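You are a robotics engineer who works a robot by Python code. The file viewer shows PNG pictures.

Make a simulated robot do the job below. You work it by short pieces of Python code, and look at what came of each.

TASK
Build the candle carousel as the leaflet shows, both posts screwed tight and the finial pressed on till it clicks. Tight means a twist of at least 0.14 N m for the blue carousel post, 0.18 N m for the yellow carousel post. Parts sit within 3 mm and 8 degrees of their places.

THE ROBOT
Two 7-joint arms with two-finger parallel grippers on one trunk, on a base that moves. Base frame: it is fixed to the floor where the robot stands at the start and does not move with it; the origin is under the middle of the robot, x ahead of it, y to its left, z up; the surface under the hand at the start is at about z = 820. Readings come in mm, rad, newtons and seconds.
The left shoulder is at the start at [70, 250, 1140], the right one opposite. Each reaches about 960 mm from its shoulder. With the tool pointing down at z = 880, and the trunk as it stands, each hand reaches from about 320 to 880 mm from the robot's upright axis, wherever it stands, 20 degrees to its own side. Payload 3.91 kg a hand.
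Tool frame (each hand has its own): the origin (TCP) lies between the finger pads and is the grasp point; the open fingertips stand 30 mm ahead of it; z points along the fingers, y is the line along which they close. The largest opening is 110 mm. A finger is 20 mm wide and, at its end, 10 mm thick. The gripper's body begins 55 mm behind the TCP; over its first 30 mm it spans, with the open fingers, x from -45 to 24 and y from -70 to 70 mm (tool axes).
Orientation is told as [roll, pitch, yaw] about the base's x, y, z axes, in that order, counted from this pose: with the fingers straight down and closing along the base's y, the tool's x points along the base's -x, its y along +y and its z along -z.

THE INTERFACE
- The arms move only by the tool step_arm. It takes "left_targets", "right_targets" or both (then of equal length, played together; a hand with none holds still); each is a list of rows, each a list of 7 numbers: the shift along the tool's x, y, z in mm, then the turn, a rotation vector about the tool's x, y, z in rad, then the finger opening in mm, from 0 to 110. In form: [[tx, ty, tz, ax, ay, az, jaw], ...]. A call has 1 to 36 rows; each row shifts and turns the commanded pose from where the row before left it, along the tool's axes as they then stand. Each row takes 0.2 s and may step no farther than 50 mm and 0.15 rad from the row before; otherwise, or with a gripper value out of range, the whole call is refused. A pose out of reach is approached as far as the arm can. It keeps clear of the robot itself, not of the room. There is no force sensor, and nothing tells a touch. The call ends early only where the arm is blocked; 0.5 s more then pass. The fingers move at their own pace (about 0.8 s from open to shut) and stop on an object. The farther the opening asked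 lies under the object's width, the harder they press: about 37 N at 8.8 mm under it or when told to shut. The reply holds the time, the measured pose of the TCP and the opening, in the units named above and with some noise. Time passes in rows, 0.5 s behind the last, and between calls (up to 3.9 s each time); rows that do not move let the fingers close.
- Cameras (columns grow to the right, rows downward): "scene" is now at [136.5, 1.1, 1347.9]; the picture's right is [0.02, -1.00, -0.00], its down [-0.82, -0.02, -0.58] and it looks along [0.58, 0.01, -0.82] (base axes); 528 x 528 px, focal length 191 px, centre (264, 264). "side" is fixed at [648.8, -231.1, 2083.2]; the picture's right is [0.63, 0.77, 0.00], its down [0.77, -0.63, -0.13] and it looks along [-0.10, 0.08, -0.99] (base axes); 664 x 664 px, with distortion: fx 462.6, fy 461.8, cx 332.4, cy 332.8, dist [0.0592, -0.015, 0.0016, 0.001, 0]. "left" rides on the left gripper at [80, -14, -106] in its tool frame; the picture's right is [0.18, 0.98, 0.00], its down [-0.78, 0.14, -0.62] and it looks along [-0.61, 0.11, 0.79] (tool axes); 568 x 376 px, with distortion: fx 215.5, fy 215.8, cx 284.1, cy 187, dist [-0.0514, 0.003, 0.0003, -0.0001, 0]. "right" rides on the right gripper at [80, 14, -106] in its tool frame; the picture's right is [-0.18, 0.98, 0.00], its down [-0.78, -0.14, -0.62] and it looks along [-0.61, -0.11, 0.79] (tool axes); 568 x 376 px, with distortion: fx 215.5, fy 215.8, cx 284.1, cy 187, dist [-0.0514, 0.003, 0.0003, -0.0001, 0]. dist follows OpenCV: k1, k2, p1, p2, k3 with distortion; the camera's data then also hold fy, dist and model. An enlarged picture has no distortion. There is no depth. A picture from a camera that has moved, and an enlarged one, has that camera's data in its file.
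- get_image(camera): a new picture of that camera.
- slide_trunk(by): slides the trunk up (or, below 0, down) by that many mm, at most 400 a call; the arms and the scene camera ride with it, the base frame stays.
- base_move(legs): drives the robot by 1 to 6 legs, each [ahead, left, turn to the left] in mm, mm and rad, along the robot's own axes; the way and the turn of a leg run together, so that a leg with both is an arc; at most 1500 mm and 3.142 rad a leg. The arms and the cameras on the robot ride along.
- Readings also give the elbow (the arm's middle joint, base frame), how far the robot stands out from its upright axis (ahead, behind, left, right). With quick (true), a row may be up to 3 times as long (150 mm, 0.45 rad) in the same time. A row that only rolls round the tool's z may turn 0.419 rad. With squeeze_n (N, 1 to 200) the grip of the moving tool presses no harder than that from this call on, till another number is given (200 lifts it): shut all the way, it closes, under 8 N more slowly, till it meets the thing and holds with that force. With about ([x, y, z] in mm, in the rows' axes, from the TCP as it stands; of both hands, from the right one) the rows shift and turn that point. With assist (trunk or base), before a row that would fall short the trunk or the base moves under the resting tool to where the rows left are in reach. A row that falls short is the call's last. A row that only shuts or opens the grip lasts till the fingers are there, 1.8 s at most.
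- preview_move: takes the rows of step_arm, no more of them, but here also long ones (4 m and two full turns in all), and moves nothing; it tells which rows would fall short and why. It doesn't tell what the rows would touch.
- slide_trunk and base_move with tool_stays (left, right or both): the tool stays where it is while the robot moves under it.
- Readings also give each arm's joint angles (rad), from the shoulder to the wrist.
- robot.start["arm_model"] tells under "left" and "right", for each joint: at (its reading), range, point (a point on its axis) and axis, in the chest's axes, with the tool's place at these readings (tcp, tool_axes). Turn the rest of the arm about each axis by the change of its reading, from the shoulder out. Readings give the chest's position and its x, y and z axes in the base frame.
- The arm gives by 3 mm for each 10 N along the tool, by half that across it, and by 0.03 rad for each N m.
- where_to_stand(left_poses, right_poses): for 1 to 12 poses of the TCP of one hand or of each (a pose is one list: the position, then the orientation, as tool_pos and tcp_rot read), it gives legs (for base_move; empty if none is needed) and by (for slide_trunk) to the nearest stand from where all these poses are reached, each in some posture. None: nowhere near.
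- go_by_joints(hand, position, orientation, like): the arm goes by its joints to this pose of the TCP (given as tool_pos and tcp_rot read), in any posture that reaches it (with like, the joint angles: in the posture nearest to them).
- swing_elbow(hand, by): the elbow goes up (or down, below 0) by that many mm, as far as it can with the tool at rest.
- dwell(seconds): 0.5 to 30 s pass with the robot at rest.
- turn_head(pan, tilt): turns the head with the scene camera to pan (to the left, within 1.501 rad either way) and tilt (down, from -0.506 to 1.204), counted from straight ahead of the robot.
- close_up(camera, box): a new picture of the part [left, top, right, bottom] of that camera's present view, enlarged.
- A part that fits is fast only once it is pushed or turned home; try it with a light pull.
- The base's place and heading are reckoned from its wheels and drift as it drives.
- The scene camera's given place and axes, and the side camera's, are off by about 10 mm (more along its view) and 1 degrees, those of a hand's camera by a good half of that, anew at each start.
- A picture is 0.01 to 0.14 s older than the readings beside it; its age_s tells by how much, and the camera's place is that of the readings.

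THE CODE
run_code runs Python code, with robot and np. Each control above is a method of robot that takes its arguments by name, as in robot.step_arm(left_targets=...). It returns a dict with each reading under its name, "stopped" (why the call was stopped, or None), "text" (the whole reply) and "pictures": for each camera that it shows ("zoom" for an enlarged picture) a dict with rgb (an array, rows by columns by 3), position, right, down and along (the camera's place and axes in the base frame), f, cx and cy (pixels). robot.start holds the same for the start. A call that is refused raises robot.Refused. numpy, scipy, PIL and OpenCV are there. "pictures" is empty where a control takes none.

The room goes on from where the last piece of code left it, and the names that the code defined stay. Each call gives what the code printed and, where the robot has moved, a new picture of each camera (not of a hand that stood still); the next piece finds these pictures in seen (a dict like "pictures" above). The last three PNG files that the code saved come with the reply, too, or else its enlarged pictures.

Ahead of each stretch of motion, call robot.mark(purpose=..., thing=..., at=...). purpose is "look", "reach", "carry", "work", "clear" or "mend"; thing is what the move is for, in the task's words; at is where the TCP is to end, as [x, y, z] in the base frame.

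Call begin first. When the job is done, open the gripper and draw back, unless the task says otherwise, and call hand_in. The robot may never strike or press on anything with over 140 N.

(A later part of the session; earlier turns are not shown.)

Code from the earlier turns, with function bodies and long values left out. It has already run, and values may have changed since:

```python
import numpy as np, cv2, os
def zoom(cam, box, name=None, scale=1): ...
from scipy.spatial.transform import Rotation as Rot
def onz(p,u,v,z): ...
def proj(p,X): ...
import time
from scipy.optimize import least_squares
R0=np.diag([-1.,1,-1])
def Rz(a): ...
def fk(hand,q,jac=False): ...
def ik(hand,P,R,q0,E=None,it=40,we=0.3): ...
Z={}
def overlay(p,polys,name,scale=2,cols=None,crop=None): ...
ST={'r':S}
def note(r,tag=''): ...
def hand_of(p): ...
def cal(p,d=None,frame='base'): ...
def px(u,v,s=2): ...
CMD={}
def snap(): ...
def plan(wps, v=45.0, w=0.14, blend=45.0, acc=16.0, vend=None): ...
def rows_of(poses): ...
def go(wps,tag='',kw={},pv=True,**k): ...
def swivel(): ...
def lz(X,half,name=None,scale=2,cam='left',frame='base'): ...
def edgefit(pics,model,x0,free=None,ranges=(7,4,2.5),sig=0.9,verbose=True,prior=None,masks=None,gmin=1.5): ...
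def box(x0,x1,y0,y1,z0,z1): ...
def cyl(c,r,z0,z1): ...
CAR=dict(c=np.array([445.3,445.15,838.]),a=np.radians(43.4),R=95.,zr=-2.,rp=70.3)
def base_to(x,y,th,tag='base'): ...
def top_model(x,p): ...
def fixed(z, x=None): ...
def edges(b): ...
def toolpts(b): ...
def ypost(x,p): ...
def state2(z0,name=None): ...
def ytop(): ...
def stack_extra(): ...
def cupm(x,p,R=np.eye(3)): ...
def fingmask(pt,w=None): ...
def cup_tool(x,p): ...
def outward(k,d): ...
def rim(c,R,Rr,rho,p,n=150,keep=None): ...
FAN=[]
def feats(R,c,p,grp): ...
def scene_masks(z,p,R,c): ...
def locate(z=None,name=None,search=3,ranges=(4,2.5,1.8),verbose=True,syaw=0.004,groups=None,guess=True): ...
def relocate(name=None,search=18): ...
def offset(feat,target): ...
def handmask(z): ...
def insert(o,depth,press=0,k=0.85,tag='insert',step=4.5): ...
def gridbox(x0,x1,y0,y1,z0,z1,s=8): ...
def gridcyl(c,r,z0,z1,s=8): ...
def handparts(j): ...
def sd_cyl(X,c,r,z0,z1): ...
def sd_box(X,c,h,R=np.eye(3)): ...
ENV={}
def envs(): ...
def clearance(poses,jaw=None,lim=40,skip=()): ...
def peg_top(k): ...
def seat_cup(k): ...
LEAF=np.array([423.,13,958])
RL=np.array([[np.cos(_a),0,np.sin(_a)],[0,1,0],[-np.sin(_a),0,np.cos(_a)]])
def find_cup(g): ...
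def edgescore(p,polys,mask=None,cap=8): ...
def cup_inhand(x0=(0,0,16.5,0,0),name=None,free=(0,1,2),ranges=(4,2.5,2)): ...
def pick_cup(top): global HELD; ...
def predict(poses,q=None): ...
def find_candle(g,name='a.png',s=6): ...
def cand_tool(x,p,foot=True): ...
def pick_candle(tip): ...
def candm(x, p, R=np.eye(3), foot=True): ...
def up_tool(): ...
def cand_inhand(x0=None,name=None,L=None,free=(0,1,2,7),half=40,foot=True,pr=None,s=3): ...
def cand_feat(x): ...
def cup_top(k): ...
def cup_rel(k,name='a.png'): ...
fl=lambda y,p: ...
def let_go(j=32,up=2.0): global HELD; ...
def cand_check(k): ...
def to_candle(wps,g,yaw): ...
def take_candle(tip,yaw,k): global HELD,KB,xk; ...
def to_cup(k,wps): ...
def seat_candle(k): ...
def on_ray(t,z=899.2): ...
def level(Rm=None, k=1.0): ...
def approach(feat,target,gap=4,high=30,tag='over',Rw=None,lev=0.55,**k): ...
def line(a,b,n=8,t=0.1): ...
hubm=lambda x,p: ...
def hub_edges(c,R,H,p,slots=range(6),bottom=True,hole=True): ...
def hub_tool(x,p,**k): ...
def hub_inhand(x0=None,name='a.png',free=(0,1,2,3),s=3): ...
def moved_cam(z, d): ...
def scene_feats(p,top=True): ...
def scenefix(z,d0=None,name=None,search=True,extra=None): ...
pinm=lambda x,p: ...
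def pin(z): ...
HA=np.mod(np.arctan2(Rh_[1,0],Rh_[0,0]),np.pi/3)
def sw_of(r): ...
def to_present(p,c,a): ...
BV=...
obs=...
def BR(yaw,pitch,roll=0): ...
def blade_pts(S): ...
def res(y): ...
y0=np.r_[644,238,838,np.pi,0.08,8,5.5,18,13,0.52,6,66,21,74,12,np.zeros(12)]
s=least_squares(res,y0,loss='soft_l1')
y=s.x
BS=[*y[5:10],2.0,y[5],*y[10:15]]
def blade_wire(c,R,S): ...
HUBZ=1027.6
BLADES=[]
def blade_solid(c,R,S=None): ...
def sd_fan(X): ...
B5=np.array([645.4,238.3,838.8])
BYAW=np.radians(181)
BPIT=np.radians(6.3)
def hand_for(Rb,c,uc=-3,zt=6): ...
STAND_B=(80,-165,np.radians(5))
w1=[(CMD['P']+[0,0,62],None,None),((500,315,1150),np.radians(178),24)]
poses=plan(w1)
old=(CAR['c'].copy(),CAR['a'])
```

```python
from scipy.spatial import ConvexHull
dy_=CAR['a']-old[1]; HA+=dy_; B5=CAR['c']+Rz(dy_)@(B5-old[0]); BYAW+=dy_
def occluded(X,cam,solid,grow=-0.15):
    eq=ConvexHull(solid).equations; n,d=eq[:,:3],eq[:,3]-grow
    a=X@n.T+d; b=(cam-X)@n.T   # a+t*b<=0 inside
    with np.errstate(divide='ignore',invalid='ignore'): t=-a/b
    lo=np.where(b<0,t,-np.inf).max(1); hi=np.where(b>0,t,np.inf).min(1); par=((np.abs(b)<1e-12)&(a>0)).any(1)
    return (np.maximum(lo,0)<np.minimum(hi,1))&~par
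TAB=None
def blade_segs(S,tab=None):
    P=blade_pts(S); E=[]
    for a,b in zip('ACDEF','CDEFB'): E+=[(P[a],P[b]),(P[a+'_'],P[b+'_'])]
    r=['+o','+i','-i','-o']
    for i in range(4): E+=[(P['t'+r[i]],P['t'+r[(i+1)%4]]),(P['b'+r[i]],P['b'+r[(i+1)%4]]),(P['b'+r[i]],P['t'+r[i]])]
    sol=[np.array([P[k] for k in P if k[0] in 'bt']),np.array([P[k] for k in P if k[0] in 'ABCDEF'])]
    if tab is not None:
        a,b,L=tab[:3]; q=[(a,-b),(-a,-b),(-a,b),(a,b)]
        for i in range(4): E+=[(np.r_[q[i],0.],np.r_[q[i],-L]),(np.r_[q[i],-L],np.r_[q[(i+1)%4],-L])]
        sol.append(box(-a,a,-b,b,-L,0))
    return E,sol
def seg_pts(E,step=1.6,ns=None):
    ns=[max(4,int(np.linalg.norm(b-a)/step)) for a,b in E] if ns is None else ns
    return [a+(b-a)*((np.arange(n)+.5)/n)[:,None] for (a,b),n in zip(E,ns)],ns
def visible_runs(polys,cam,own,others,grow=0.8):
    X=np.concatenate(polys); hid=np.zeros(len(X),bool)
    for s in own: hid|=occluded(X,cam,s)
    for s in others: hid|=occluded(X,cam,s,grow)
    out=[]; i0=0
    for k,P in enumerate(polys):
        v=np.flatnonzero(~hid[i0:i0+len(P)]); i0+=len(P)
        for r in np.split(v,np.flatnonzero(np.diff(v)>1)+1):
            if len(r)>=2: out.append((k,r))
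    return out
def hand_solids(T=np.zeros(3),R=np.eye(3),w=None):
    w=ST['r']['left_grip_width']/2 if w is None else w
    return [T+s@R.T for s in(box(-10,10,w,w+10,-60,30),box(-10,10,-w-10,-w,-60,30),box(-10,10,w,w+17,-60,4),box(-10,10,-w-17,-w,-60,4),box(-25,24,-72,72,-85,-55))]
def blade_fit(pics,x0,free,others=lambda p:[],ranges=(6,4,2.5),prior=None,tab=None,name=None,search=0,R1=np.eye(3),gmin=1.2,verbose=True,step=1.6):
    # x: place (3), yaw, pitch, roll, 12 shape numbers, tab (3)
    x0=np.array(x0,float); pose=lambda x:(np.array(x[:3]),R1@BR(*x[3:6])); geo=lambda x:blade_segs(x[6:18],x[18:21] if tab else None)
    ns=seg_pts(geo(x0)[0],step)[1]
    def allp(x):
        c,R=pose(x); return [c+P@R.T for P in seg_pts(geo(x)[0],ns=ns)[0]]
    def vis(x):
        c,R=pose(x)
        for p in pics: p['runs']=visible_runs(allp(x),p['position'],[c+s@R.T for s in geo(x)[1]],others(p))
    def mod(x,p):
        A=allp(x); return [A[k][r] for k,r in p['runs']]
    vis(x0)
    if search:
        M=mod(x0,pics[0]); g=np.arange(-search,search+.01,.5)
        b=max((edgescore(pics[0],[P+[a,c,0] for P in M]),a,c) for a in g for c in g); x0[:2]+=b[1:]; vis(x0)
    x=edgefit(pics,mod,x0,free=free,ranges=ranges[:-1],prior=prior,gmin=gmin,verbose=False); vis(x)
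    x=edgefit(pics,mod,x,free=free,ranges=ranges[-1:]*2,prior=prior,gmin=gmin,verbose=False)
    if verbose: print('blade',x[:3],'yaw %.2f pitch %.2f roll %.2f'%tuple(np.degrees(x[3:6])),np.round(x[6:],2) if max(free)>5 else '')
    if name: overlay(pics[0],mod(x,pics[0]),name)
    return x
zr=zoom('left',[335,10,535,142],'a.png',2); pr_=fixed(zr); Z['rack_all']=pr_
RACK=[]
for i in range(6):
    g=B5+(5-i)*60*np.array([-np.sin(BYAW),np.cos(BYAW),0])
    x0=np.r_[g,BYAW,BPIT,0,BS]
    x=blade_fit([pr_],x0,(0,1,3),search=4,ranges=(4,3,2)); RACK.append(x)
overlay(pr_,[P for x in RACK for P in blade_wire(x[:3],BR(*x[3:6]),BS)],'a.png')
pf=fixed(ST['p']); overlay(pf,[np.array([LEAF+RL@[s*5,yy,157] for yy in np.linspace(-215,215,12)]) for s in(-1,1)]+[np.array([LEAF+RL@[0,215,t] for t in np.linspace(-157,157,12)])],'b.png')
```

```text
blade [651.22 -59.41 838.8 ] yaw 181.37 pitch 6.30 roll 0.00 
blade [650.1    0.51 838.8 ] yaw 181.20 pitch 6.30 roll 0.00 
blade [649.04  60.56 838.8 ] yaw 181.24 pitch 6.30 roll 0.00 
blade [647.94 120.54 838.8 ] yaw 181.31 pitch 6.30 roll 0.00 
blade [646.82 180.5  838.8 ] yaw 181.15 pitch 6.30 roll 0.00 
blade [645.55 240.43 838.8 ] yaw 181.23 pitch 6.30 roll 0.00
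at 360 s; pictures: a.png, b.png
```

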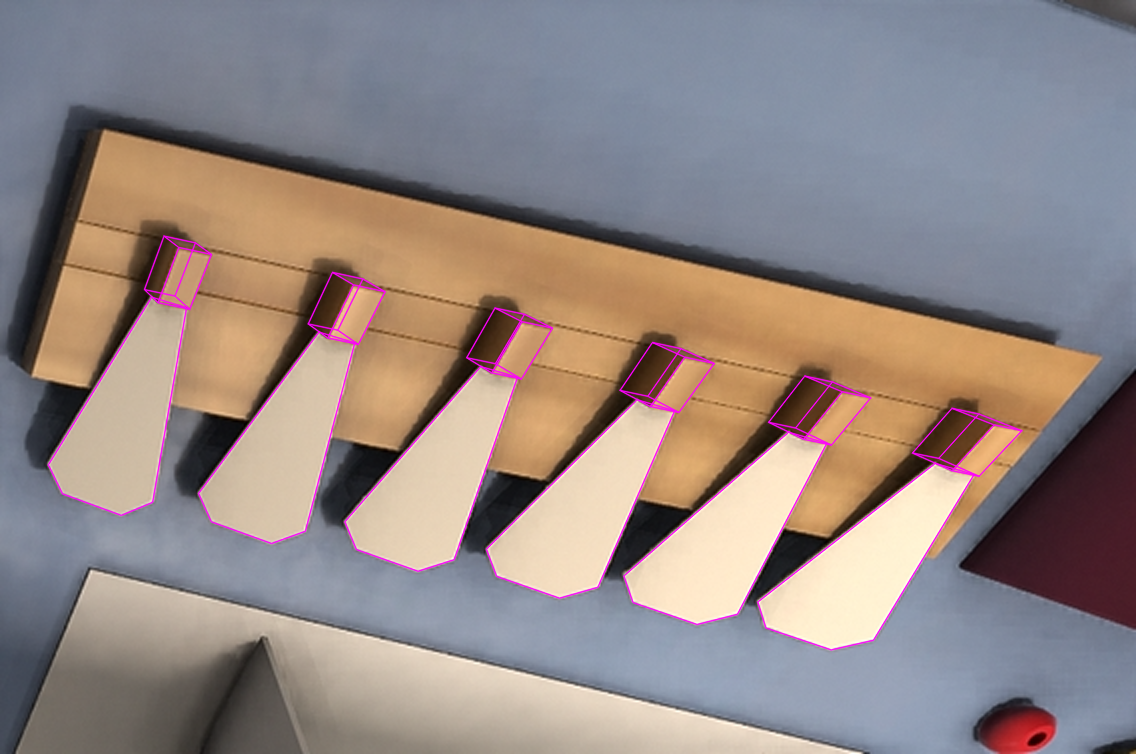

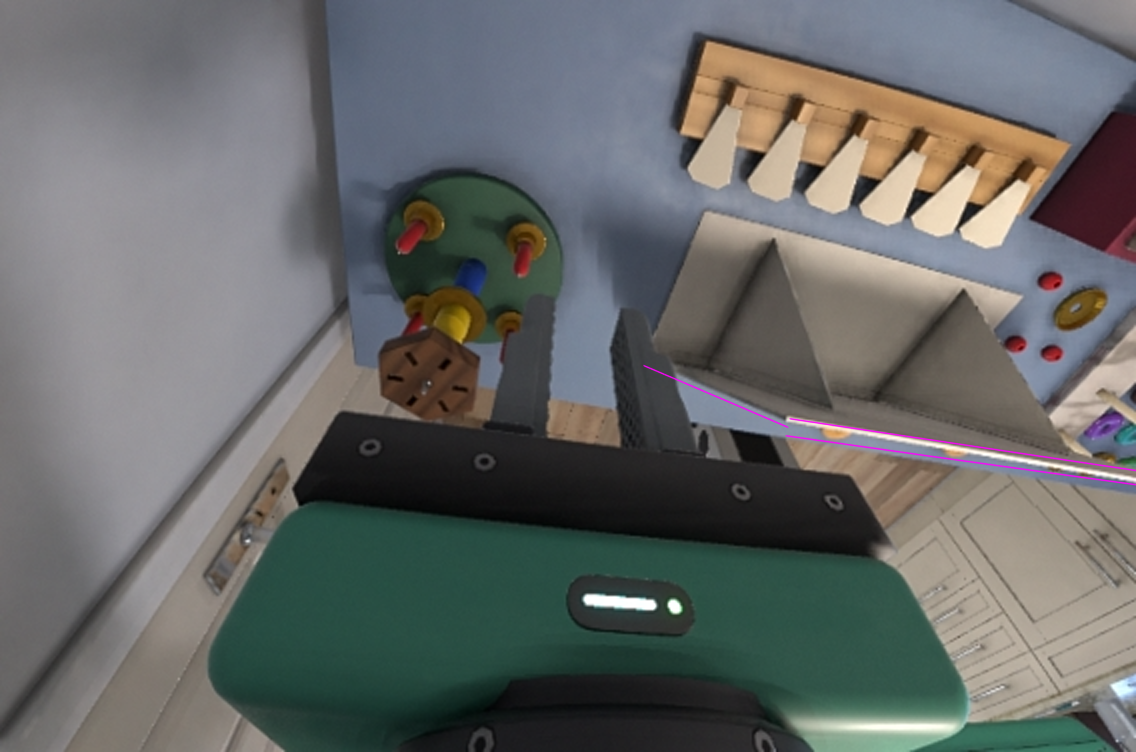

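```python
print('box corner',onz(pr_,*px(962,567),819.5))
def grasp_pose(i,uc=-3,zt=6): x=RACK[i]; return hand_for(BR(*x[3:6]),x[:3],uc,zt)
def sim(wps,q=None,start=None,verbose=True):
    sv=dict(CMD)
    if start: CMD['P'],CMD['R']=start
    poses=plan(wps); CMD.update(sv); return predict(poses,q),poses[-1][:2]
def sim_swing(q,P,R,dz):
    r=ST['r']; C=np.array(r['chest position']); A=np.array(r['chest axes']).T
    E0=fk('left',q)[2][3]
    for k in range(60):
        E=fk('left',q)[2][3]
        if E[2]>=E0[2]+dz: break
        q,e,_=ik('left',A.T@(P-C),A.T@R,q,E=E+[0,0,12],it=20)
    print('swung',q,C+A@fk('left',q)[2][3]); return q
P5,R5=grasp_pose(5)
wps=[((625,255,1040),R5,None),(P5+[0,0,55],None,None)]
poses=plan(wps); clearance(poses+[(P5,R5,24)]); q,st=sim(wps); sim([(P5,R5,None)],q,st)
q=sim_swing(q,*st,85); q,st=sim([(P5,R5,None)],q,st)
def slot_pose(k,dz=0,uc=-3,zt=6):
    a=HA+k*np.pi/3; return hand_for(Rz(a),np.r_[CAR['c'][:2],HUBZ+dz]+Rz(a)@[23,0,0],uc,zt)
for i,k in zip((5,4,3,2,1,0),(5,3,1,0,2,4)):
    P,R=grasp_pose(i); print('blade',i,'slot',k)
    if i<5: q,st=sim([(st[0]+[0,0,80],None,None),((600,P[1]+60,1170),np.radians(180),None),(P+[0,0,150],R,None),(P,R,None)],q,st)
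    Ps,Rs=slot_pose(k); mid=np.radians(181+0.6*(np.degrees(HA)+60*k-181))
    q,st=sim([(P+[0,0,150],None,None),((600,P[1]+60,1170),mid,None),(Ps+[0,0,80],Rs,None),(Ps,None,None)],q,st)
```

```text
box corner [ 610.24 -129.64  819.5 ]
clearance (10 rows): cam-wallB 27@8
predict: end q [ 0.95  0.92 -1.33  1.59 -2.01  1.23  0.62] err 0.0 elbow [ 315.46  420.15 1218.  ] arm centreline to {'leaflet': 87, 'wallL': 142, 'wallB': 146, 'post': 167, 'sample': 373, 'fan': 161} q7 range 0.43 0.64
predict: end q [ 0.89  0.87 -1.36  1.49 -2.05  1.14  0.6 ] err 0.0 elbow [ 319.87  406.4  1195.31] arm centreline to {'leaflet': 67, 'wallL': 207, 'wallB': 146, 'post': 145, 'sample': 366, 'fan': 133} q7 range 0.6 0.62
swung [ 1.37  0.91 -1.94  1.59 -1.8   0.97  0.72] [ 358.44  420.03 1304.6 ]
predict: end q [ 1.29  0.85 -1.96  1.49 -1.83  0.88  0.72] err 0.0 elbow [ 370.04  405.33 1277.38] arm centreline to {'leaflet': 80, 'wallL': 208, 'wallB': 146, 'post': 185, 'sample': 366, 'fan': 172} q7 range 0.72 0.72
blade 5 slot 5
predict: end q [ 1.64  1.6  -1.94  1.89 -1.67  1.3   2.82] err 0.0 elbow [ 104.82  495.   1356.09] arm centreline to {'leaflet': 85, 'wallL': 129, 'wallB': 146, 'post': 192, 'sample': 367, 'fan': 180} q7 range 0.71 2.83
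blade 4 slot 3
predict: end q [ 1.27  0.77 -1.94  1.53 -1.9   0.92  0.86] err 0.0 elbow [ 392.41  383.81 1268.02] arm centreline to {'leaflet': 61, 'wallL': 129, 'wallB': 145, 'post': 206, 'sample': 306, 'fan': 194} q7 range 0.7 2.82
predict: end q [ 1.66  1.69 -1.95  1.97 -1.7   1.31  0.71] err 0.0 elbow [  68.34  490.82 1352.47] arm centreline to {'leaflet': 68, 'wallL': 129, 'wallB': 145, 'post': 212, 'sample': 307, 'fan': 201} q7 range 0.7 0.99
blade 3 slot 1
predict: end q [ 1.28  0.67 -1.95  1.55 -1.93  0.95  0.99] err 0.0 elbow [ 419.39  354.78 1262.5 ] arm centreline to {'leaflet': 63, 'wallL': 129, 'wallB': 144, 'post': 228, 'sample': 246, 'fan': 217} q7 range 0.7 1.0
predict: end q [ 1.71  1.65 -1.99  1.86 -1.66  1.31 -1.46] err 0.0 elbow [  83.16  492.9  1352.56] arm centreline to {'leaflet': 72, 'wallL': 129, 'wallB': 144, 'post': 213, 'sample': 248, 'fan': 224} q7 range -1.46 1.0
blade 2 slot 0
predict: end q [ 1.31  0.55 -2.    1.54 -1.93  0.96  1.11] err 0.0 elbow [ 449.73  316.89 1263.47] arm centreline to {'leaflet': 72, 'wallL': 129, 'wallB': 143, 'post': 228, 'sample': 186, 'fan': 241} q7 range -1.47 1.12
predict: end q [ 1.76  1.6  -2.04  1.84 -1.66  1.3  -2.47] err 0.0 elbow [ 101.95  494.77 1354.46] arm centreline to {'leaflet': 80, 'wallL': 129, 'wallB': 143, 'post': 213, 'sample': 189, 'fan': 226} q7 range -2.48 1.12
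blade 1 slot 2
predict: end q [ 1.34  0.41 -2.06  1.51 -1.91  0.95  1.22] err 0.0 elbow [ 479.04  270.23 1268.87] arm centreline to {'leaflet': 82, 'wallL': 129, 'wallB': 142, 'post': 229, 'sample': 127, 'fan': 242} q7 range -2.48 1.23
predict: end q [ 1.84  1.71 -2.11  1.92 -1.7   1.33 -0.39] err 0.0 elbow [  63.57  489.65 1342.73] arm centreline to {'leaflet': 90, 'wallL': 129, 'wallB': 142, 'post': 213, 'sample': 130, 'fan': 226} q7 range -0.4 1.23
blade 0 slot 4
predict: end q [ 1.36  0.27 -2.09  1.46 -1.87  0.95  1.3 ] err 0.0 elbow [ 501.25  218.59 1271.93] arm centreline to {'leaflet': 90, 'wallL': 129, 'wallB': 141, 'post': 229, 'sample': 69, 'fan': 241} q7 range -0.4 1.31
predict: end q [ 1.86  1.65 -2.15  1.95 -1.7   1.32  1.8 ] err 0.0 elbow [  86.5   493.15 1348.29] arm centreline to {'leaflet': 97, 'wallL': 129, 'wallB': 141, 'post': 213, 'sample': 75, 'fan': 226} q7 range 1.31 2.16
at 360 s; pictures: none, as the robot has not moved
```

```python
level(k=0.5)
poses=plan(wps); m=clearance(poses); q,st=sim(wps)
q=sim_swing(q,*st,125); q,st=sim([(P5,R5,None)],q,st)
for i,k in zip((5,4,3,2,1,0),(5,3,1,0,2,4)):
    P,R=grasp_pose(i)
    if i<5: q,st=sim([(st[0]+[0,0,80],None,None),((600,P[1]+60,1170),np.radians(180),None),(P+[0,0,150],R,None),(P,R,None)],q,st)
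    Ps,Rs=slot_pose(k); mid=np.radians(181+0.6*(np.degrees(HA)+60*k-181))
    q,st=sim([(P+[0,0,150],None,None),((600,P[1]+60,1170),mid,None),(Ps+[0,0,80],Rs,None),(Ps,None,None)],q,st)
robot.mark(purpose='reach',thing='blade',at=[float(v) for v in P5])
go(wps,'hover blade')
r=note(robot.swing_elbow(hand='left',by=120),'swing'); snap(); print(r['text'][:300]); print('hand',ST['P'],'err',ST['P']-CMD['P'],Rot.from_matrix(ST['R']@CMD['R'].T).as_rotvec(),swivel())
z=lz(RACK[5][:3]+[-25,0,10],45,'a.png'); Z['b5h']=z
```

```text
clearance (9 rows): cam-wallB 27@8
predict: end q [ 0.95  0.92 -1.33  1.59 -2.01  1.23  0.62] err 0.0 elbow [ 315.46  420.15 1218.01] arm centreline to {'leaflet': 87, 'wallL': 142, 'wallB': 146, 'post': 167, 'sample': 373, 'fan': 161} q7 range 0.43 0.64
swung [ 1.56  0.84 -2.22  1.59 -1.69  0.83  0.76] [ 383.42  406.12 1346.74]
predict: end q [ 1.45  0.78 -2.23  1.49 -1.71  0.74  0.76] err 0.0 elbow [ 397.53  390.78 1315.59] arm centreline to {'leaflet': 85, 'wallL': 222, 'wallB': 146, 'post': 208, 'sample': 366, 'fan': 192} q7 range 0.76 0.76
predict: end q [ 2.05  1.6  -2.33  1.89 -1.68  1.31  2.82] err 0.0 elbow [ 103.29  494.77 1350.8 ] arm centreline to {'leaflet': 91, 'wallL': 129, 'wallB': 146, 'post': 213, 'sample': 367, 'fan': 200} q7 range 0.74 2.83
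predict: end q [ 1.46  0.69 -2.24  1.53 -1.77  0.76  0.92] err 0.0 elbow [ 423.94  364.44 1314.58] arm centreline to {'leaflet': 75, 'wallL': 129, 'wallB': 145, 'post': 229, 'sample': 306, 'fan': 223} q7 range 0.69 2.82
predict: end q [ 2.11  1.73 -2.34  1.97 -1.74  1.39  0.7 ] err 0.0 elbow [  61.4   487.98 1325.22] arm centreline to {'leaflet': 83, 'wallL': 129, 'wallB': 145, 'post': 213, 'sample': 307, 'fan': 226} q7 range 0.69 0.97
predict: end q [ 1.48  0.57 -2.28  1.55 -1.79  0.76  1.07] err 0.0 elbow [ 454.75  327.3  1318.72] arm centreline to {'leaflet': 83, 'wallL': 130, 'wallB': 144, 'post': 229, 'sample': 246, 'fan': 241} q7 range 0.69 1.07
predict: end q [ 2.14  1.68 -2.38  1.86 -1.7   1.36 -1.46] err 0.0 elbow [  78.42  491.38 1334.08] arm centreline to {'leaflet': 91, 'wallL': 129, 'wallB': 144, 'post': 213, 'sample': 248, 'fan': 226} q7 range -1.47 1.07
predict: end q [ 1.5   0.44 -2.31  1.54 -1.78  0.75  1.19] err 0.0 elbow [ 483.05  282.48 1322.76] arm centreline to {'leaflet': 92, 'wallL': 129, 'wallB': 143, 'post': 228, 'sample': 186, 'fan': 241} q7 range -1.47 1.2
predict: end q [ 2.12  1.62 -2.39  1.84 -1.67  1.32 -2.47] err 0.0 elbow [ 100.12  494.44 1347.94] arm centreline to {'leaflet': 98, 'wallL': 129, 'wallB': 143, 'post': 213, 'sample': 189, 'fan': 226} q7 range -2.48 1.19
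predict: end q [ 1.51  0.3  -2.33  1.51 -1.75  0.75  1.29] err 0.0 elbow [ 505.5   232.67 1324.8 ] arm centreline to {'leaflet': 98, 'wallL': 129, 'wallB': 142, 'post': 229, 'sample': 127, 'fan': 242} q7 range -2.48 1.29
predict: end q [ 2.32  1.78 -2.49  1.92 -1.77  1.45 -0.41] err 0.0 elbow [  55.33  483.88 1301.78] arm centreline to {'leaflet': 104, 'wallL': 130, 'wallB': 142, 'post': 213, 'sample': 130, 'fan': 226} q7 range -0.42 1.29
predict: end q [ 1.53  0.14 -2.39  1.46 -1.66  0.72  1.36] err 0.0 elbow [ 523.3   171.32 1333.18] arm centreline to {'leaflet': 103, 'wallL': 129, 'wallB': 141, 'post': 229, 'sample': 69, 'fan': 241} q7 range -0.42 1.36
predict: end q [ 2.34  1.69 -2.57  1.95 -1.74  1.39  1.79] err 0.1 elbow [  80.42  490.78 1324.06] arm centreline to {'leaflet': 109, 'wallL': 130, 'wallB': 141, 'post': 213, 'sample': 75, 'fan': 226} q7 range 1.33 2.09
[hover blade] t=362.5 pos [646.4 237.5 929. ] rot [ 0.001  0.108 -3.12 ] jaw 24.4 elbow [ 314.2  420.9 1218.1] q [ 0.95  0.93 -1.33  1.61 -2.01  1.24  0.63] chest z 1362.6 stopped: None
   hand [644.67 238.85 930.74] rpy [-0.0011  0.1086 -3.12  ] err [ 0.09 -1.56  0.83] rot err [0.001  0.0014 0.0003]
[swing] t=364.3 pos [646.5 237.3 929.5] rot [ 0.     0.108 -3.118] jaw 24.4 elbow [ 381.5  408.7 1342.5] q [ 1.55  0.86 -2.2   1.61 -1.72  0.85  0.77] chest z 1361.3 stopped: None
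t: 364.3
left_tool_pos: [646.5, 237.3, 929.5]
left_tcp_rot: [0.0, 0.108, -3.118]
left_grip_width: 24.4
left_joint angles: [1.55, 0.859, -2.196, 1.613, -1.716, 0.848, 0.77]
left_elbow: [381.5, 408.7, 1342.5]
right_tool_pos: [650.4, -389.6, 1366.9]
right_tcp_rot: [0.0, 0.001, 0.087]
right_grip_width: 
hand [644.96 239.04 930.53] err [ 0.37 -1.37  0.61] [-0.  0. -0.] (np.float64(62.33925499452157), np.float64(108.27640897247535))
at 364 s; pictures: scene, left, side, a.png
```

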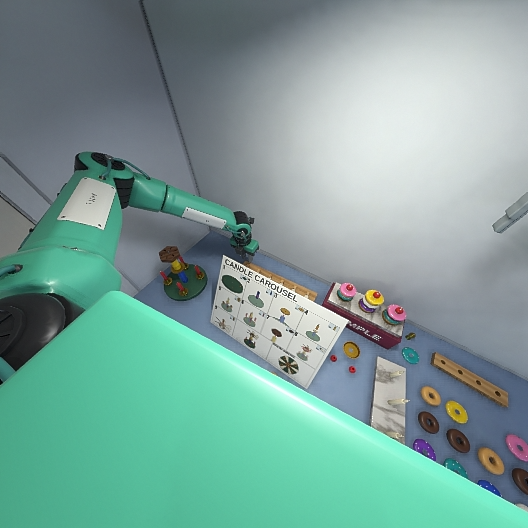

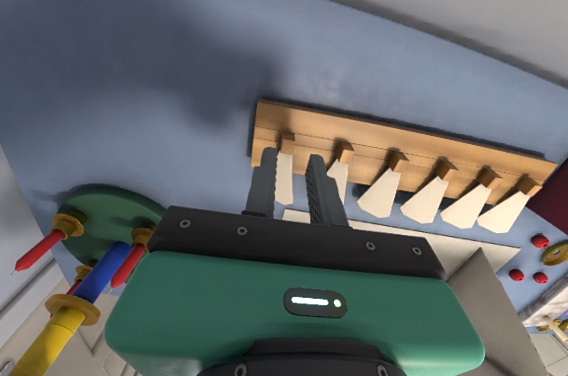

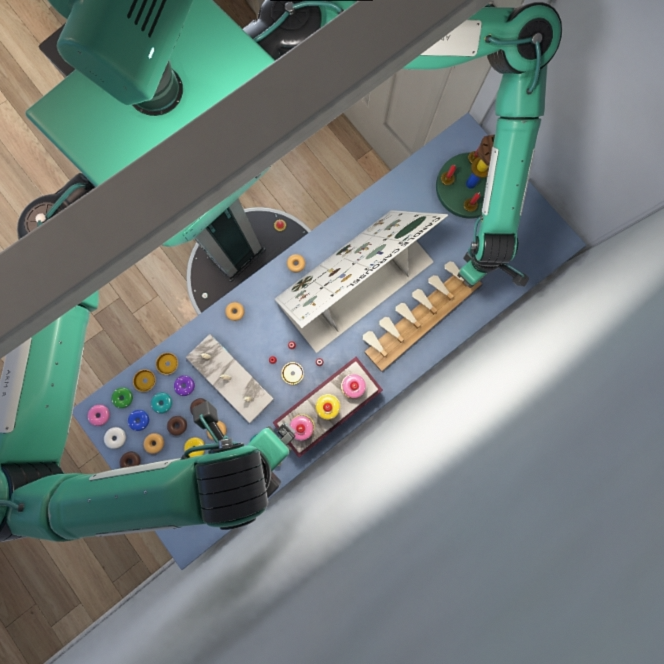

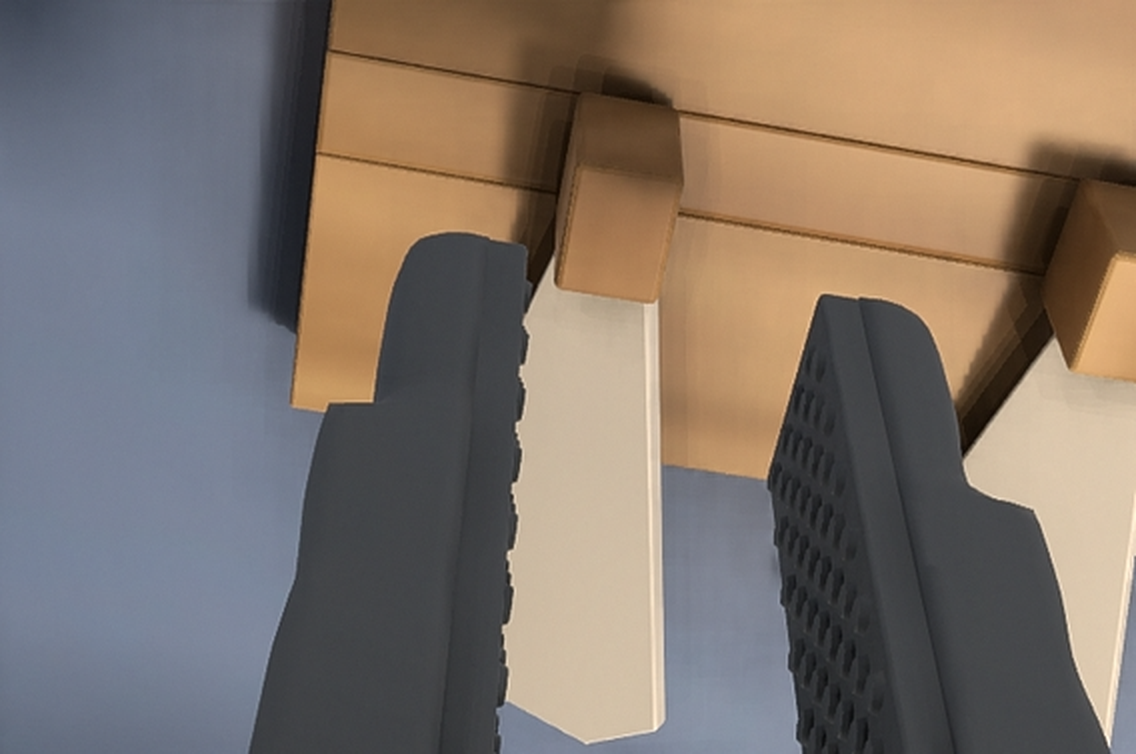

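```python
def shifted(p,d):
    q={k:v for k,v in p.items() if k!='runs'}; q['position']=p['position']+d; return q
T_,R_=hand_of(z); HS=hand_solids(T_,R_)
step_=60*np.array([-np.sin(BYAW),np.cos(BYAW),0])
views=[]
for i in (5,4,3,2):
    zz=lz(RACK[i][:3]+[-30,0,10],48); p=cal(zz); d=-(5-i)*step_; p=shifted(p,d); p['occ']=[s+d for s in HS]; views.append(p)
oth=lambda p:p.get('occ',[])
x=np.r_[RACK[5][:3]+[0,0,1],BYAW,BPIT,0,BS]
x=blade_fit(views,x,(0,1,2,3),oth,ranges=(10,6,3))
x=blade_fit(views,x,(0,1,2,3,4,5),oth,ranges=(4,3,2))
x0=x.copy(); sg=np.r_[9,9,9,1,1,1,.5,.3,.7,.7,.03,.3,9,.4,.7,.5,.7,.5]
xs_=blade_fit(views,x,(0,1,2,3,4,5,6,7,8,9,10,11,13,14,15,16,17),oth,ranges=(4,3,2),prior=lambda x:0.2*(x-x0)/sg,name='a.png')
overlay(views[2],blade_wire(xs_[:3],BR(*xs_[3:6]),xs_[6:18]),'b.png')
# root alone, for its own lean
def root_only(x,p):
    E=blade_segs(x[6:18])[0]; A=seg_pts(E,ns=seg_pts(blade_segs(xs_[6:18])[0])[1])[0]; R=BR(*x[3:6])
    return [x[:3]+A[k][r]@R.T for k,r in p['runs'] if k>=10]
try:
    xr=edgefit(views,root_only,xs_,free=(0,1,2,4,5,6,7,8),ranges=(3,2),verbose=False,gmin=1.0); print('root alone',xr[:3],np.degrees(xr[3:6]),xr[6:9])
except Exception as e: print(e)
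```

```text
blade [646.82 240.8  840.94] yaw 181.38 pitch 6.30 roll 0.00 
blade [646.87 240.9  841.11] yaw 181.48 pitch 6.51 roll -0.06 
blade [646.69 240.78 841.11] yaw 181.48 pitch 6.62 roll -0.50 [ 7.84  5.67 18.11 13.01  0.51  0.01  7.69  6.33 66.92 21.05 74.82 12.29]
root alone [646.75 240.84 841.19] [181.48   6.59  -0.17] [ 7.82  5.63 18.24]
at 364 s; pictures: a.png, b.png
```

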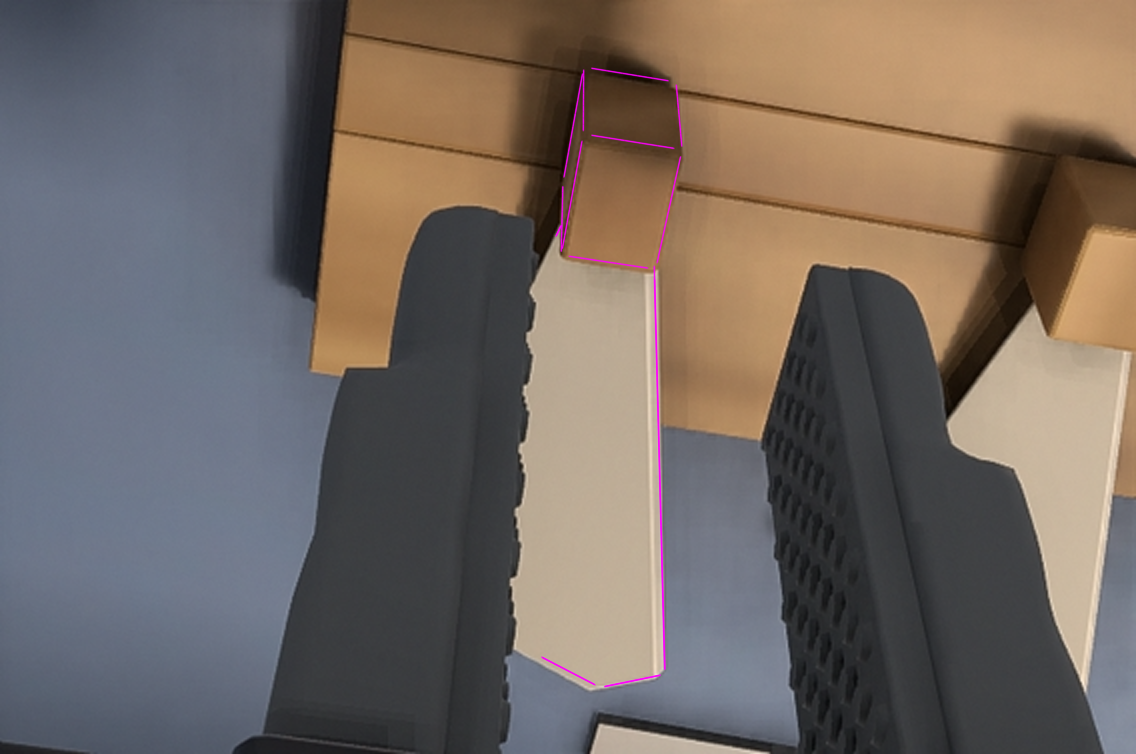

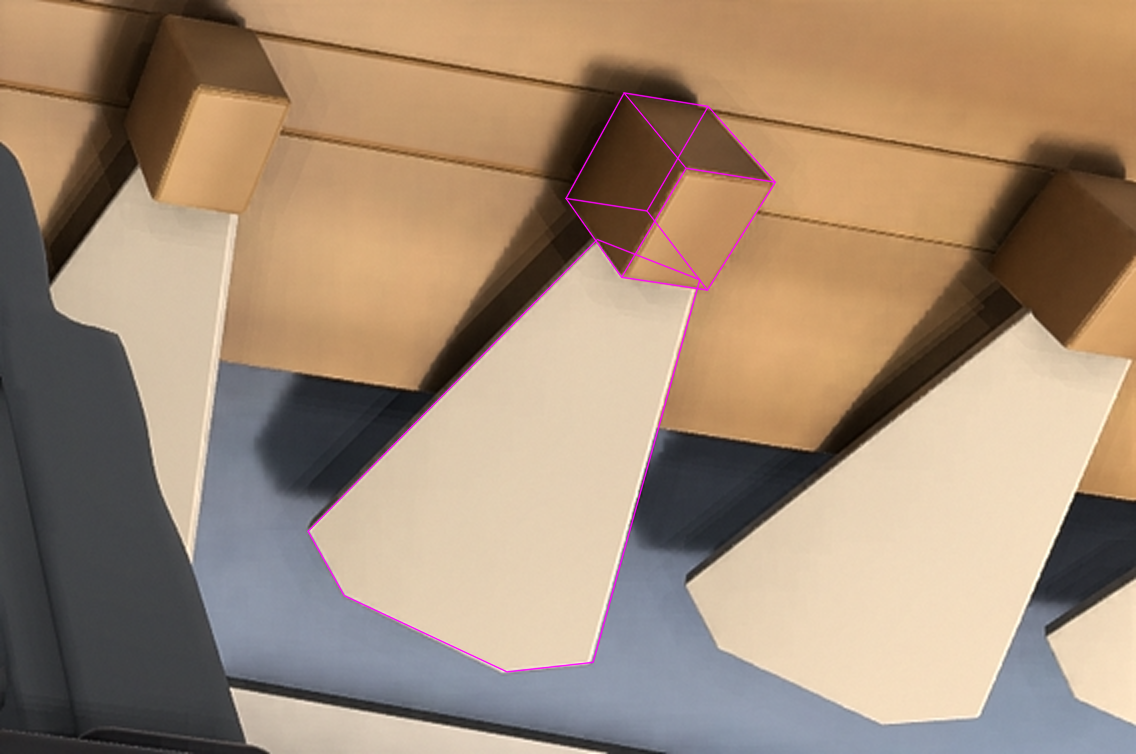

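```python
BS=list(xs_[6:18]); BS[5]=0.3; BS[3]=12.9; BPIT=np.radians(6.6); BYAWn=xs_[3]
def blade_segs(S,tab=None):
    P=blade_pts(S); E=[]
    for a,b in zip('ACDEF','CDEFB'): E+=[(P[a],P[b])]
    r=['+o','+i','-i','-o']
    for i in range(4): E+=[(P['t'+r[i]],P['t'+r[(i+1)%4]]),(P['b'+r[i]],P['b'+r[(i+1)%4]]),(P['b'+r[i]],P['t'+r[i]])]
    sol=[np.array([P[k] for k in P if k[0] in 'bt']),np.array([P[k] for k in P if k[0] in 'ABCDEF'])]
    if tab is not None:
        a,b,L=tab[:3]; q=[(a,-b),(-a,-b),(-a,b),(a,b)]
        for i in range(4): E+=[(np.r_[q[i],0.],np.r_[q[i],-L]),(np.r_[q[i],-L],np.r_[q[(i+1)%4],-L])]
        sol.append(box(-a,a,-b,b,-L,0))
    return E,sol
def descend_blade(x,T,uc=-3,zt=6,jaw=21):
    Pt,Rt=hand_for(BR(x[3],BPIT),x[:3],uc,zt); P=CMD['P']+(Pt-T)
    v=Rot.from_matrix(ST['R']@CMD['R'].T).as_rotvec(); CMD['R']=Rot.from_rotvec(0.5*v).as_matrix()@CMD['R']
    w=[(P-Rt[:,2]*28,Rt,jaw),(P,None,jaw)]; predict(plan(w))
    robot.mark(purpose='reach',thing='blade',at=[float(a) for a in Pt])
    go(w,'at blade',v=28,acc=11,vend=2.5)
def blade_tool(x0,free=(0,1,2,3),name='a.png',tab=False,search=0,sg=None,half=30,at=(0,0,30),ranges=(6,4,2.5),verbose=True):
    # blade in the tool's frame; the angles are counted from the blade square in the hand
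    z=lz(list(at),half,frame='tool'); pt=cal(z,frame='tool'); ST['bz']=pt; HS=hand_solids(); x0=np.array(x0,float)
    return blade_fit([pt],x0,free,lambda p:HS,ranges=ranges,prior=None if sg is None else (lambda x:0.3*(x-x0)[:len(sg)]/np.array(sg)),tab=tab,name=name,search=search,R1=R0,gmin=0.9,step=1.0,verbose=verbose)
descend_blade(xs_,T_)
xb0=np.r_[-3,0,36,0,0,0,BS]
xb=blade_tool(xb0,search=2.5,sg=[9,9,1.5,.05])
```

```text
predict: end q [ 1.44  0.8  -2.2   1.5  -1.73  0.76  0.76] err 0.0 elbow [ 393.96  395.29 1312.47] arm centreline to {'leaflet': 86, 'wallL': 218, 'wallB': 147, 'post': 205, 'sample': 367, 'fan': 189} q7 range 0.76 0.77
[at blade] t=365.5 pos [647.4 240.6 876.6] rot [ 0.005  0.116 -3.11 ] jaw 21.2 elbow [ 384.3  396.6 1309. ] q [ 1.42  0.82 -2.16  1.51 -1.76  0.78  0.77] chest z 1362.8 stopped: None
   hand [645.17 240.06 875.99] rpy [ 0.0034  0.1162 -3.112 ] err [ 0.01 -2.06 -0.61] rot err [-0.0033 -0.0011  0.0033]
blade [-0.9   1.09 31.04] yaw 0.71 pitch 0.00 roll 0.00
at 366 s; pictures: scene, left, side, a.png
```

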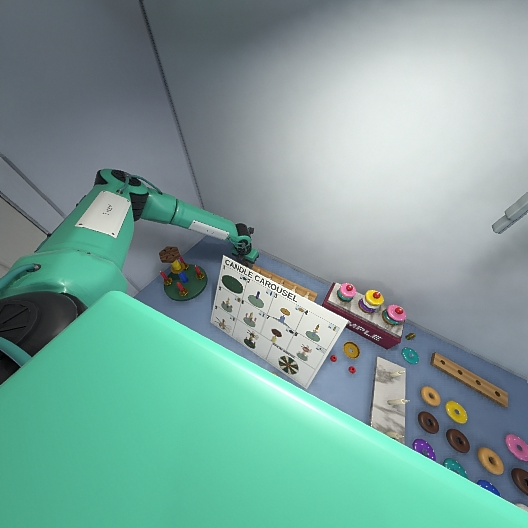

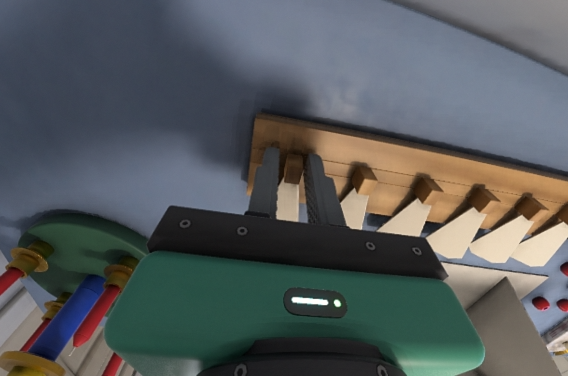

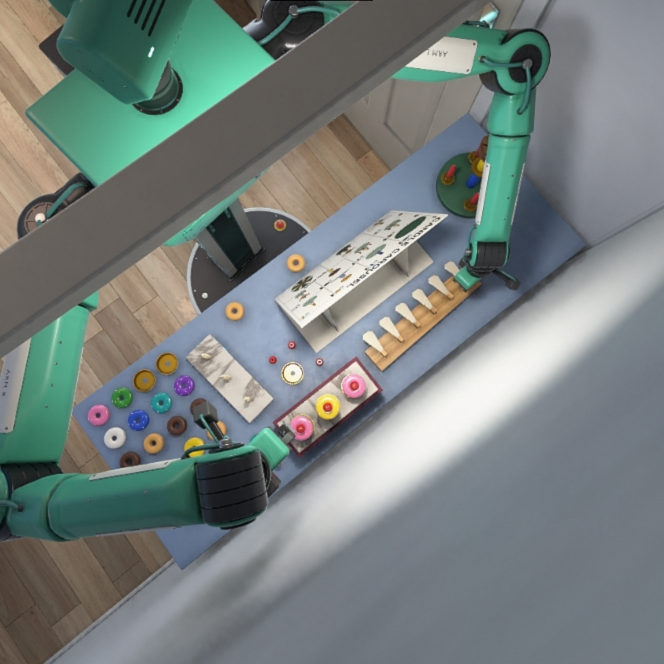

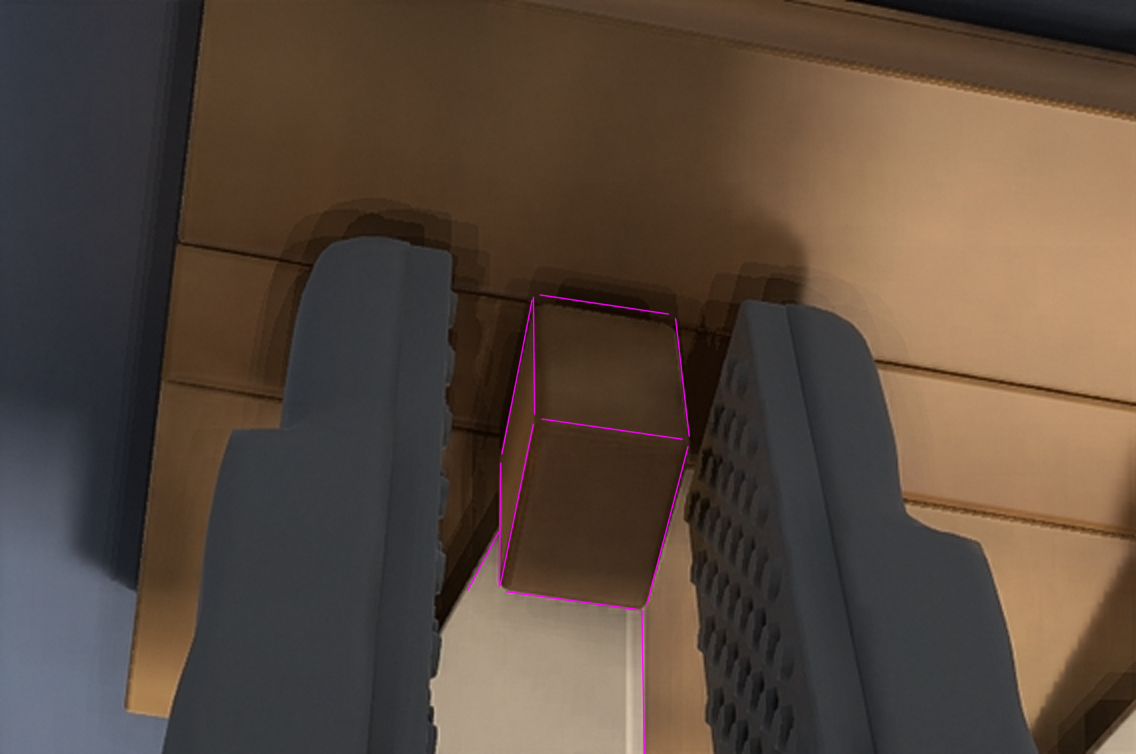

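```python
snap(); T_,R_=hand_of(ST['p']); HS=hand_solids(T_,R_)
step_=60*np.array([-np.sin(BYAWn),np.cos(BYAWn),0]); print(step_)
views=[]
for i in (4,3,2):
    zz=lz(RACK[i][:3]+[-25,0,10],48); p=cal(zz); d=-(5-i)*step_; p=shifted(p,d); p['occ']=[s+d for s in HS]; views.append(p)
x=np.r_[xs_[:3],BYAWn,BPIT,0,BS]
x=blade_fit(views,x,(0,1,2,3),oth,ranges=(8,5,3))
xn=blade_fit(views,x,(0,1,2,3,4),oth,ranges=(4,3,2),name='b.png')
print('in tool',R_.T@(xn[:3]-T_),'rel. turn',Rot.from_matrix(R0.T@R_.T@BR(*xn[3:6])).as_rotvec())
zr=zoom('left',[235,100,568,320],'a.png',2); pr2=cal(zr)
```

```text
[  1.55 -59.98   0.  ]
blade [644.36 238.11 840.46] yaw 181.63 pitch 6.60 roll 0.00 
blade [643.96 237.61 840.02] yaw 180.41 pitch 5.43 roll 0.00 
in tool [-5.44  2.29 35.59] rel. turn [-0.   -0.02 -0.02]
at 366 s; pictures: b.png, a.png
```

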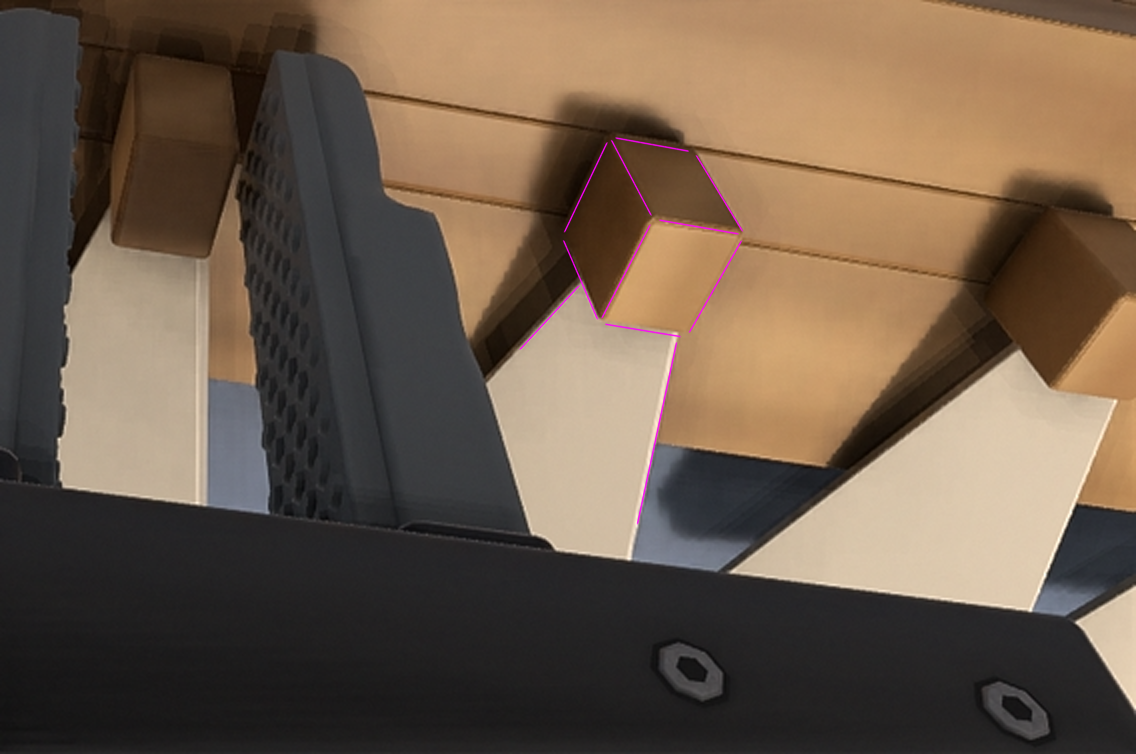

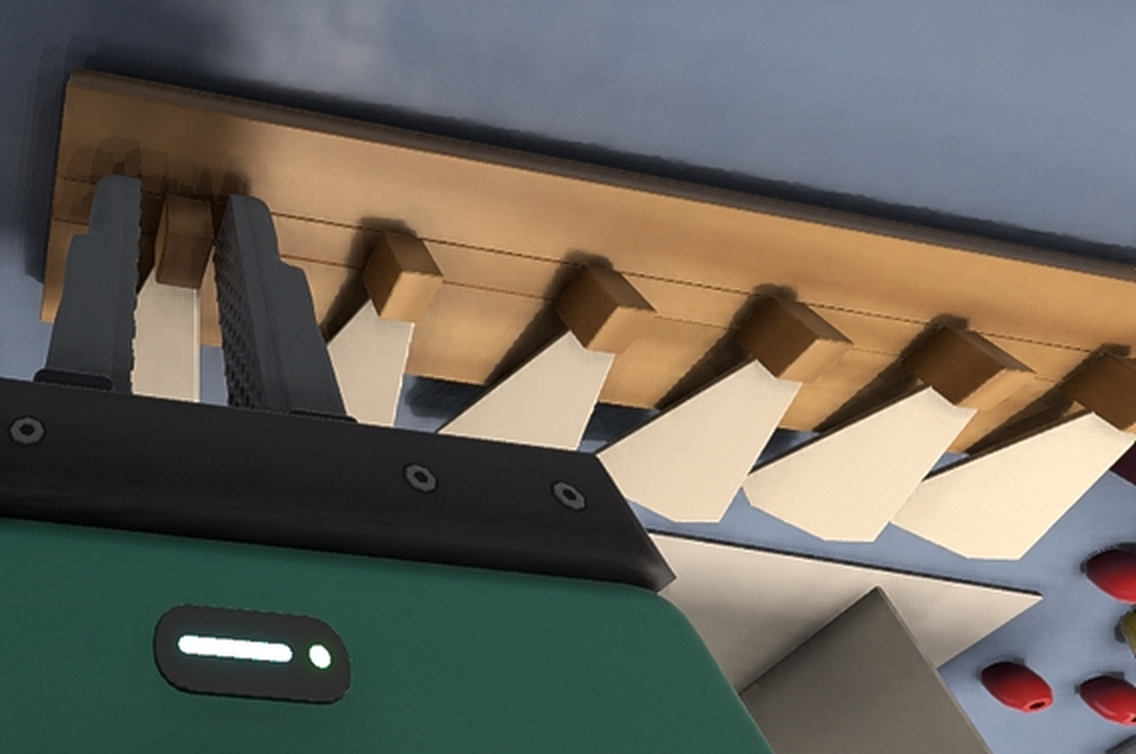

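```python
INRACK=[0,1,2,3,4,5]
def rack_geo(S,blades,ns=None):
    # S: blade offset x,z, pitch, rack back, front, y0, y1, seam half gap, spacing, + 12 blade numbers
    E,sol=blade_segs(S[9:21]); Rb=BR(0,S[2]); segs=[]; solids=[]
    for i in blades:
        c=np.array([S[0],(5-i)*S[8],S[1]]); segs+=[(c+Rb@a,c+Rb@b) for a,b in E]; solids+=[c+s@Rb.T for s in sol]
    xb_,xf,y0,y1,g=S[3:8]; V=lambda *a:np.array(a,float)
    segs+=[(V(xb_,y0,0),V(xb_,y1,0)),(V(xf,y0,0),V(xf,y1,0)),(V(xb_,y0,0),V(xf,y0,0)),(V(xb_,y1,0),V(xf,y1,0))]
    for i in range(6):
        if i not in blades:
            yy=(5-i)*S[8]; segs+=[(V(-g,yy+s*SLOTW,0),V(g,yy+s*SLOTW,0)) for s in(-1,1)]+[(V(s*g,yy-SLOTW,0),V(s*g,yy+SLOTW,0)) for s in(-1,1)]
    solids.append(box(xb_,xf,y0,y1,-18,0))
    return segs,solids
SLOTW=2.8
def rack_fit(pics,S0,poses0,freeS,blades,ranges=(5,3,2),names=(),sgp=(3,3,1.5,.003,.003,.01),hidden=()):
    nS=len(S0); x0=np.r_[S0,np.ravel(poses0)]; segs,_=rack_geo(S0,blades); ns=[max(4,int(np.linalg.norm(b-a)/(1.8 if np.linalg.norm(b-a)<70 else 3))) for a,b in segs]; cache={}
    def local(S):
        k=S.tobytes()
        if k not in cache:
            if len(cache)>50: cache.clear()
            cache[k]=np.concatenate(seg_pts(rack_geo(S,blades)[0],ns=ns)[0])
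        return cache[k]
    st=np.r_[0,np.cumsum(ns)]
    def pose(x,i): y=x[nS+6*i:nS+6*i+6]; return y[:3],Rot.from_rotvec([y[3],y[4],0]).as_matrix()@Rz(y[5])
    def vis(x):
        for i,p in enumerate(pics):
            c,R=pose(x,i); X=c+local(x[:nS])@R.T; p['idx']=i
            runs=visible_runs([X[a:b] for a,b in zip(st[:-1],st[1:])],p['position'],[c+s@R.T for s in rack_geo(x[:nS],blades)[1]],p.get('occ',[]))
            H,W=p['rgb'].shape[:2]; uv=proj(p,X); ins=(uv[:,0]>3)&(uv[:,1]>3)&(uv[:,0]<W-4)&(uv[:,1]<H-4)&((X-p['position'])@p['along']>20)
            p['ix']=[j for j in (st[k]+r for k,r in runs) if True]; p['ix']=[j[ins[j]] for j in p['ix'] if ins[j].sum()>=2]
    def mod(x,p):
        c,R=pose(x,p['idx']); X=c+local(x[:nS])@R.T; return [X[j] for j in p['ix']]
    free=list(freeS)+list(range(nS,len(x0))); sg=np.r_[np.full(nS,5.),np.tile(sgp,len(pics))]; x=x0.copy()
    for rg in ranges:
        vis(x); x=edgefit(pics,mod,x,free=free if rg<=4 else range(nS,len(x0)),ranges=(rg,),prior=lambda x:0.4*(x-x0)/sg,gmin=1.2,verbose=False)
    for i,n in names: overlay(pics[i],mod(x,pics[i]),n)
    return x[:nS],x[nS:].reshape(-1,6)
def withhand(z):
    p=cal(z); p['occ']=hand_solids(*hand_of(z),w=z.get('w')); return p
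Z['b5h']['w']=12.2
pics=[withhand(zr),withhand(Z['b5h']),dict(Z['rack_all']),dict(BV[1]),dict(BV[3])]
for p in pics[2:]: p.pop('occ',None)
print([ (R0@Rz(-np.radians(1.1)))[0,0]], [onz(pr_,*px(*uv),838) for uv in((102,130),(1100,357),(35,375),(78,221),(66,264))])
S0=np.r_[0,0.9,BPIT,-31,31,-30,330,6.3,60,BS]
poses0=[[645.3,239.2,839.5,0,0,np.radians(181.1)],[646.7,240.8,840.2,0,0,np.radians(181.1)],[645.55,240.4,838,0,0,np.radians(181.1)],[645.4,238.3,838,0,0,np.radians(181)],[645.4,238.3,838,0,0,np.radians(181)]]
```

```text
[np.float64(-0.9998157121216442)] [array([675.13, 276.33, 838.  ]), array([682.17, -92.47, 838.  ]), array([606.27, 273.28, 838.  ]), array([651.49, 274.99, 838.  ]), array([639.55, 274.54, 838.  ])]
at 366 s; pictures: none, as the robot has not moved
```

```python
S0=np.r_[0,0.9,BPIT,-29.5,39.5,-35,335,6.0,60,BS]
freeS=[0,1,2,3,4,5,6,8,9,10,11,12,13,16,18,20]
t0=time.time()
RS,RP=rack_fit(pics,S0,poses0,freeS,INRACK,ranges=(6,4,3,2),names=((0,'a.png'),(1,'b.png'),(3,'c.png')))
print(time.time()-t0); print(np.round(RS,3),np.degrees(RS[2])); print(np.array2string(RP,precision=4))
def rack_blade(i,y):
    R=Rot.from_rotvec([y[3],y[4],0]).as_matrix()@Rz(y[5]); return y[:3]+R@[RS[0],(5-i)*RS[8],RS[1]],R@BR(0,RS[2])
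c_,Rb=rack_blade(5,RP[0]); T_,R_=hand_of(zr); print('in tool',R_.T@(c_-T_),'rel. turn',np.round(Rot.from_matrix(R0.T@R_.T@Rb).as_rotvec(),4))
```

```text
9.264588117599487
[  0.06   1.28   0.11 -30.85  39.82 -35.13 338.63   6.    60.63   7.89   5.78  18.7   13.62   0.5    0.3    7.69   6.53  66.92  21.27  74.82  12.01] 6.0943734124862425
[[644.5492 238.0712 837.1227   0.0002  -0.0017   3.1604]
 [645.2642 240.4103 837.4405   0.009   -0.0022   3.1643]
 [645.5755 239.4309 833.8631   0.0015  -0.0049   3.1604]
 [646.1584 235.4043 835.9546  -0.0002  -0.0001   3.1609]
 [647.3881 238.1723 834.8545  -0.0045  -0.0006   3.1569]]
in tool [-5.1   1.85 37.25] rel. turn [-0.   -0.01 -0.01]
at 366 s; pictures: a.png, b.png, c.png
```

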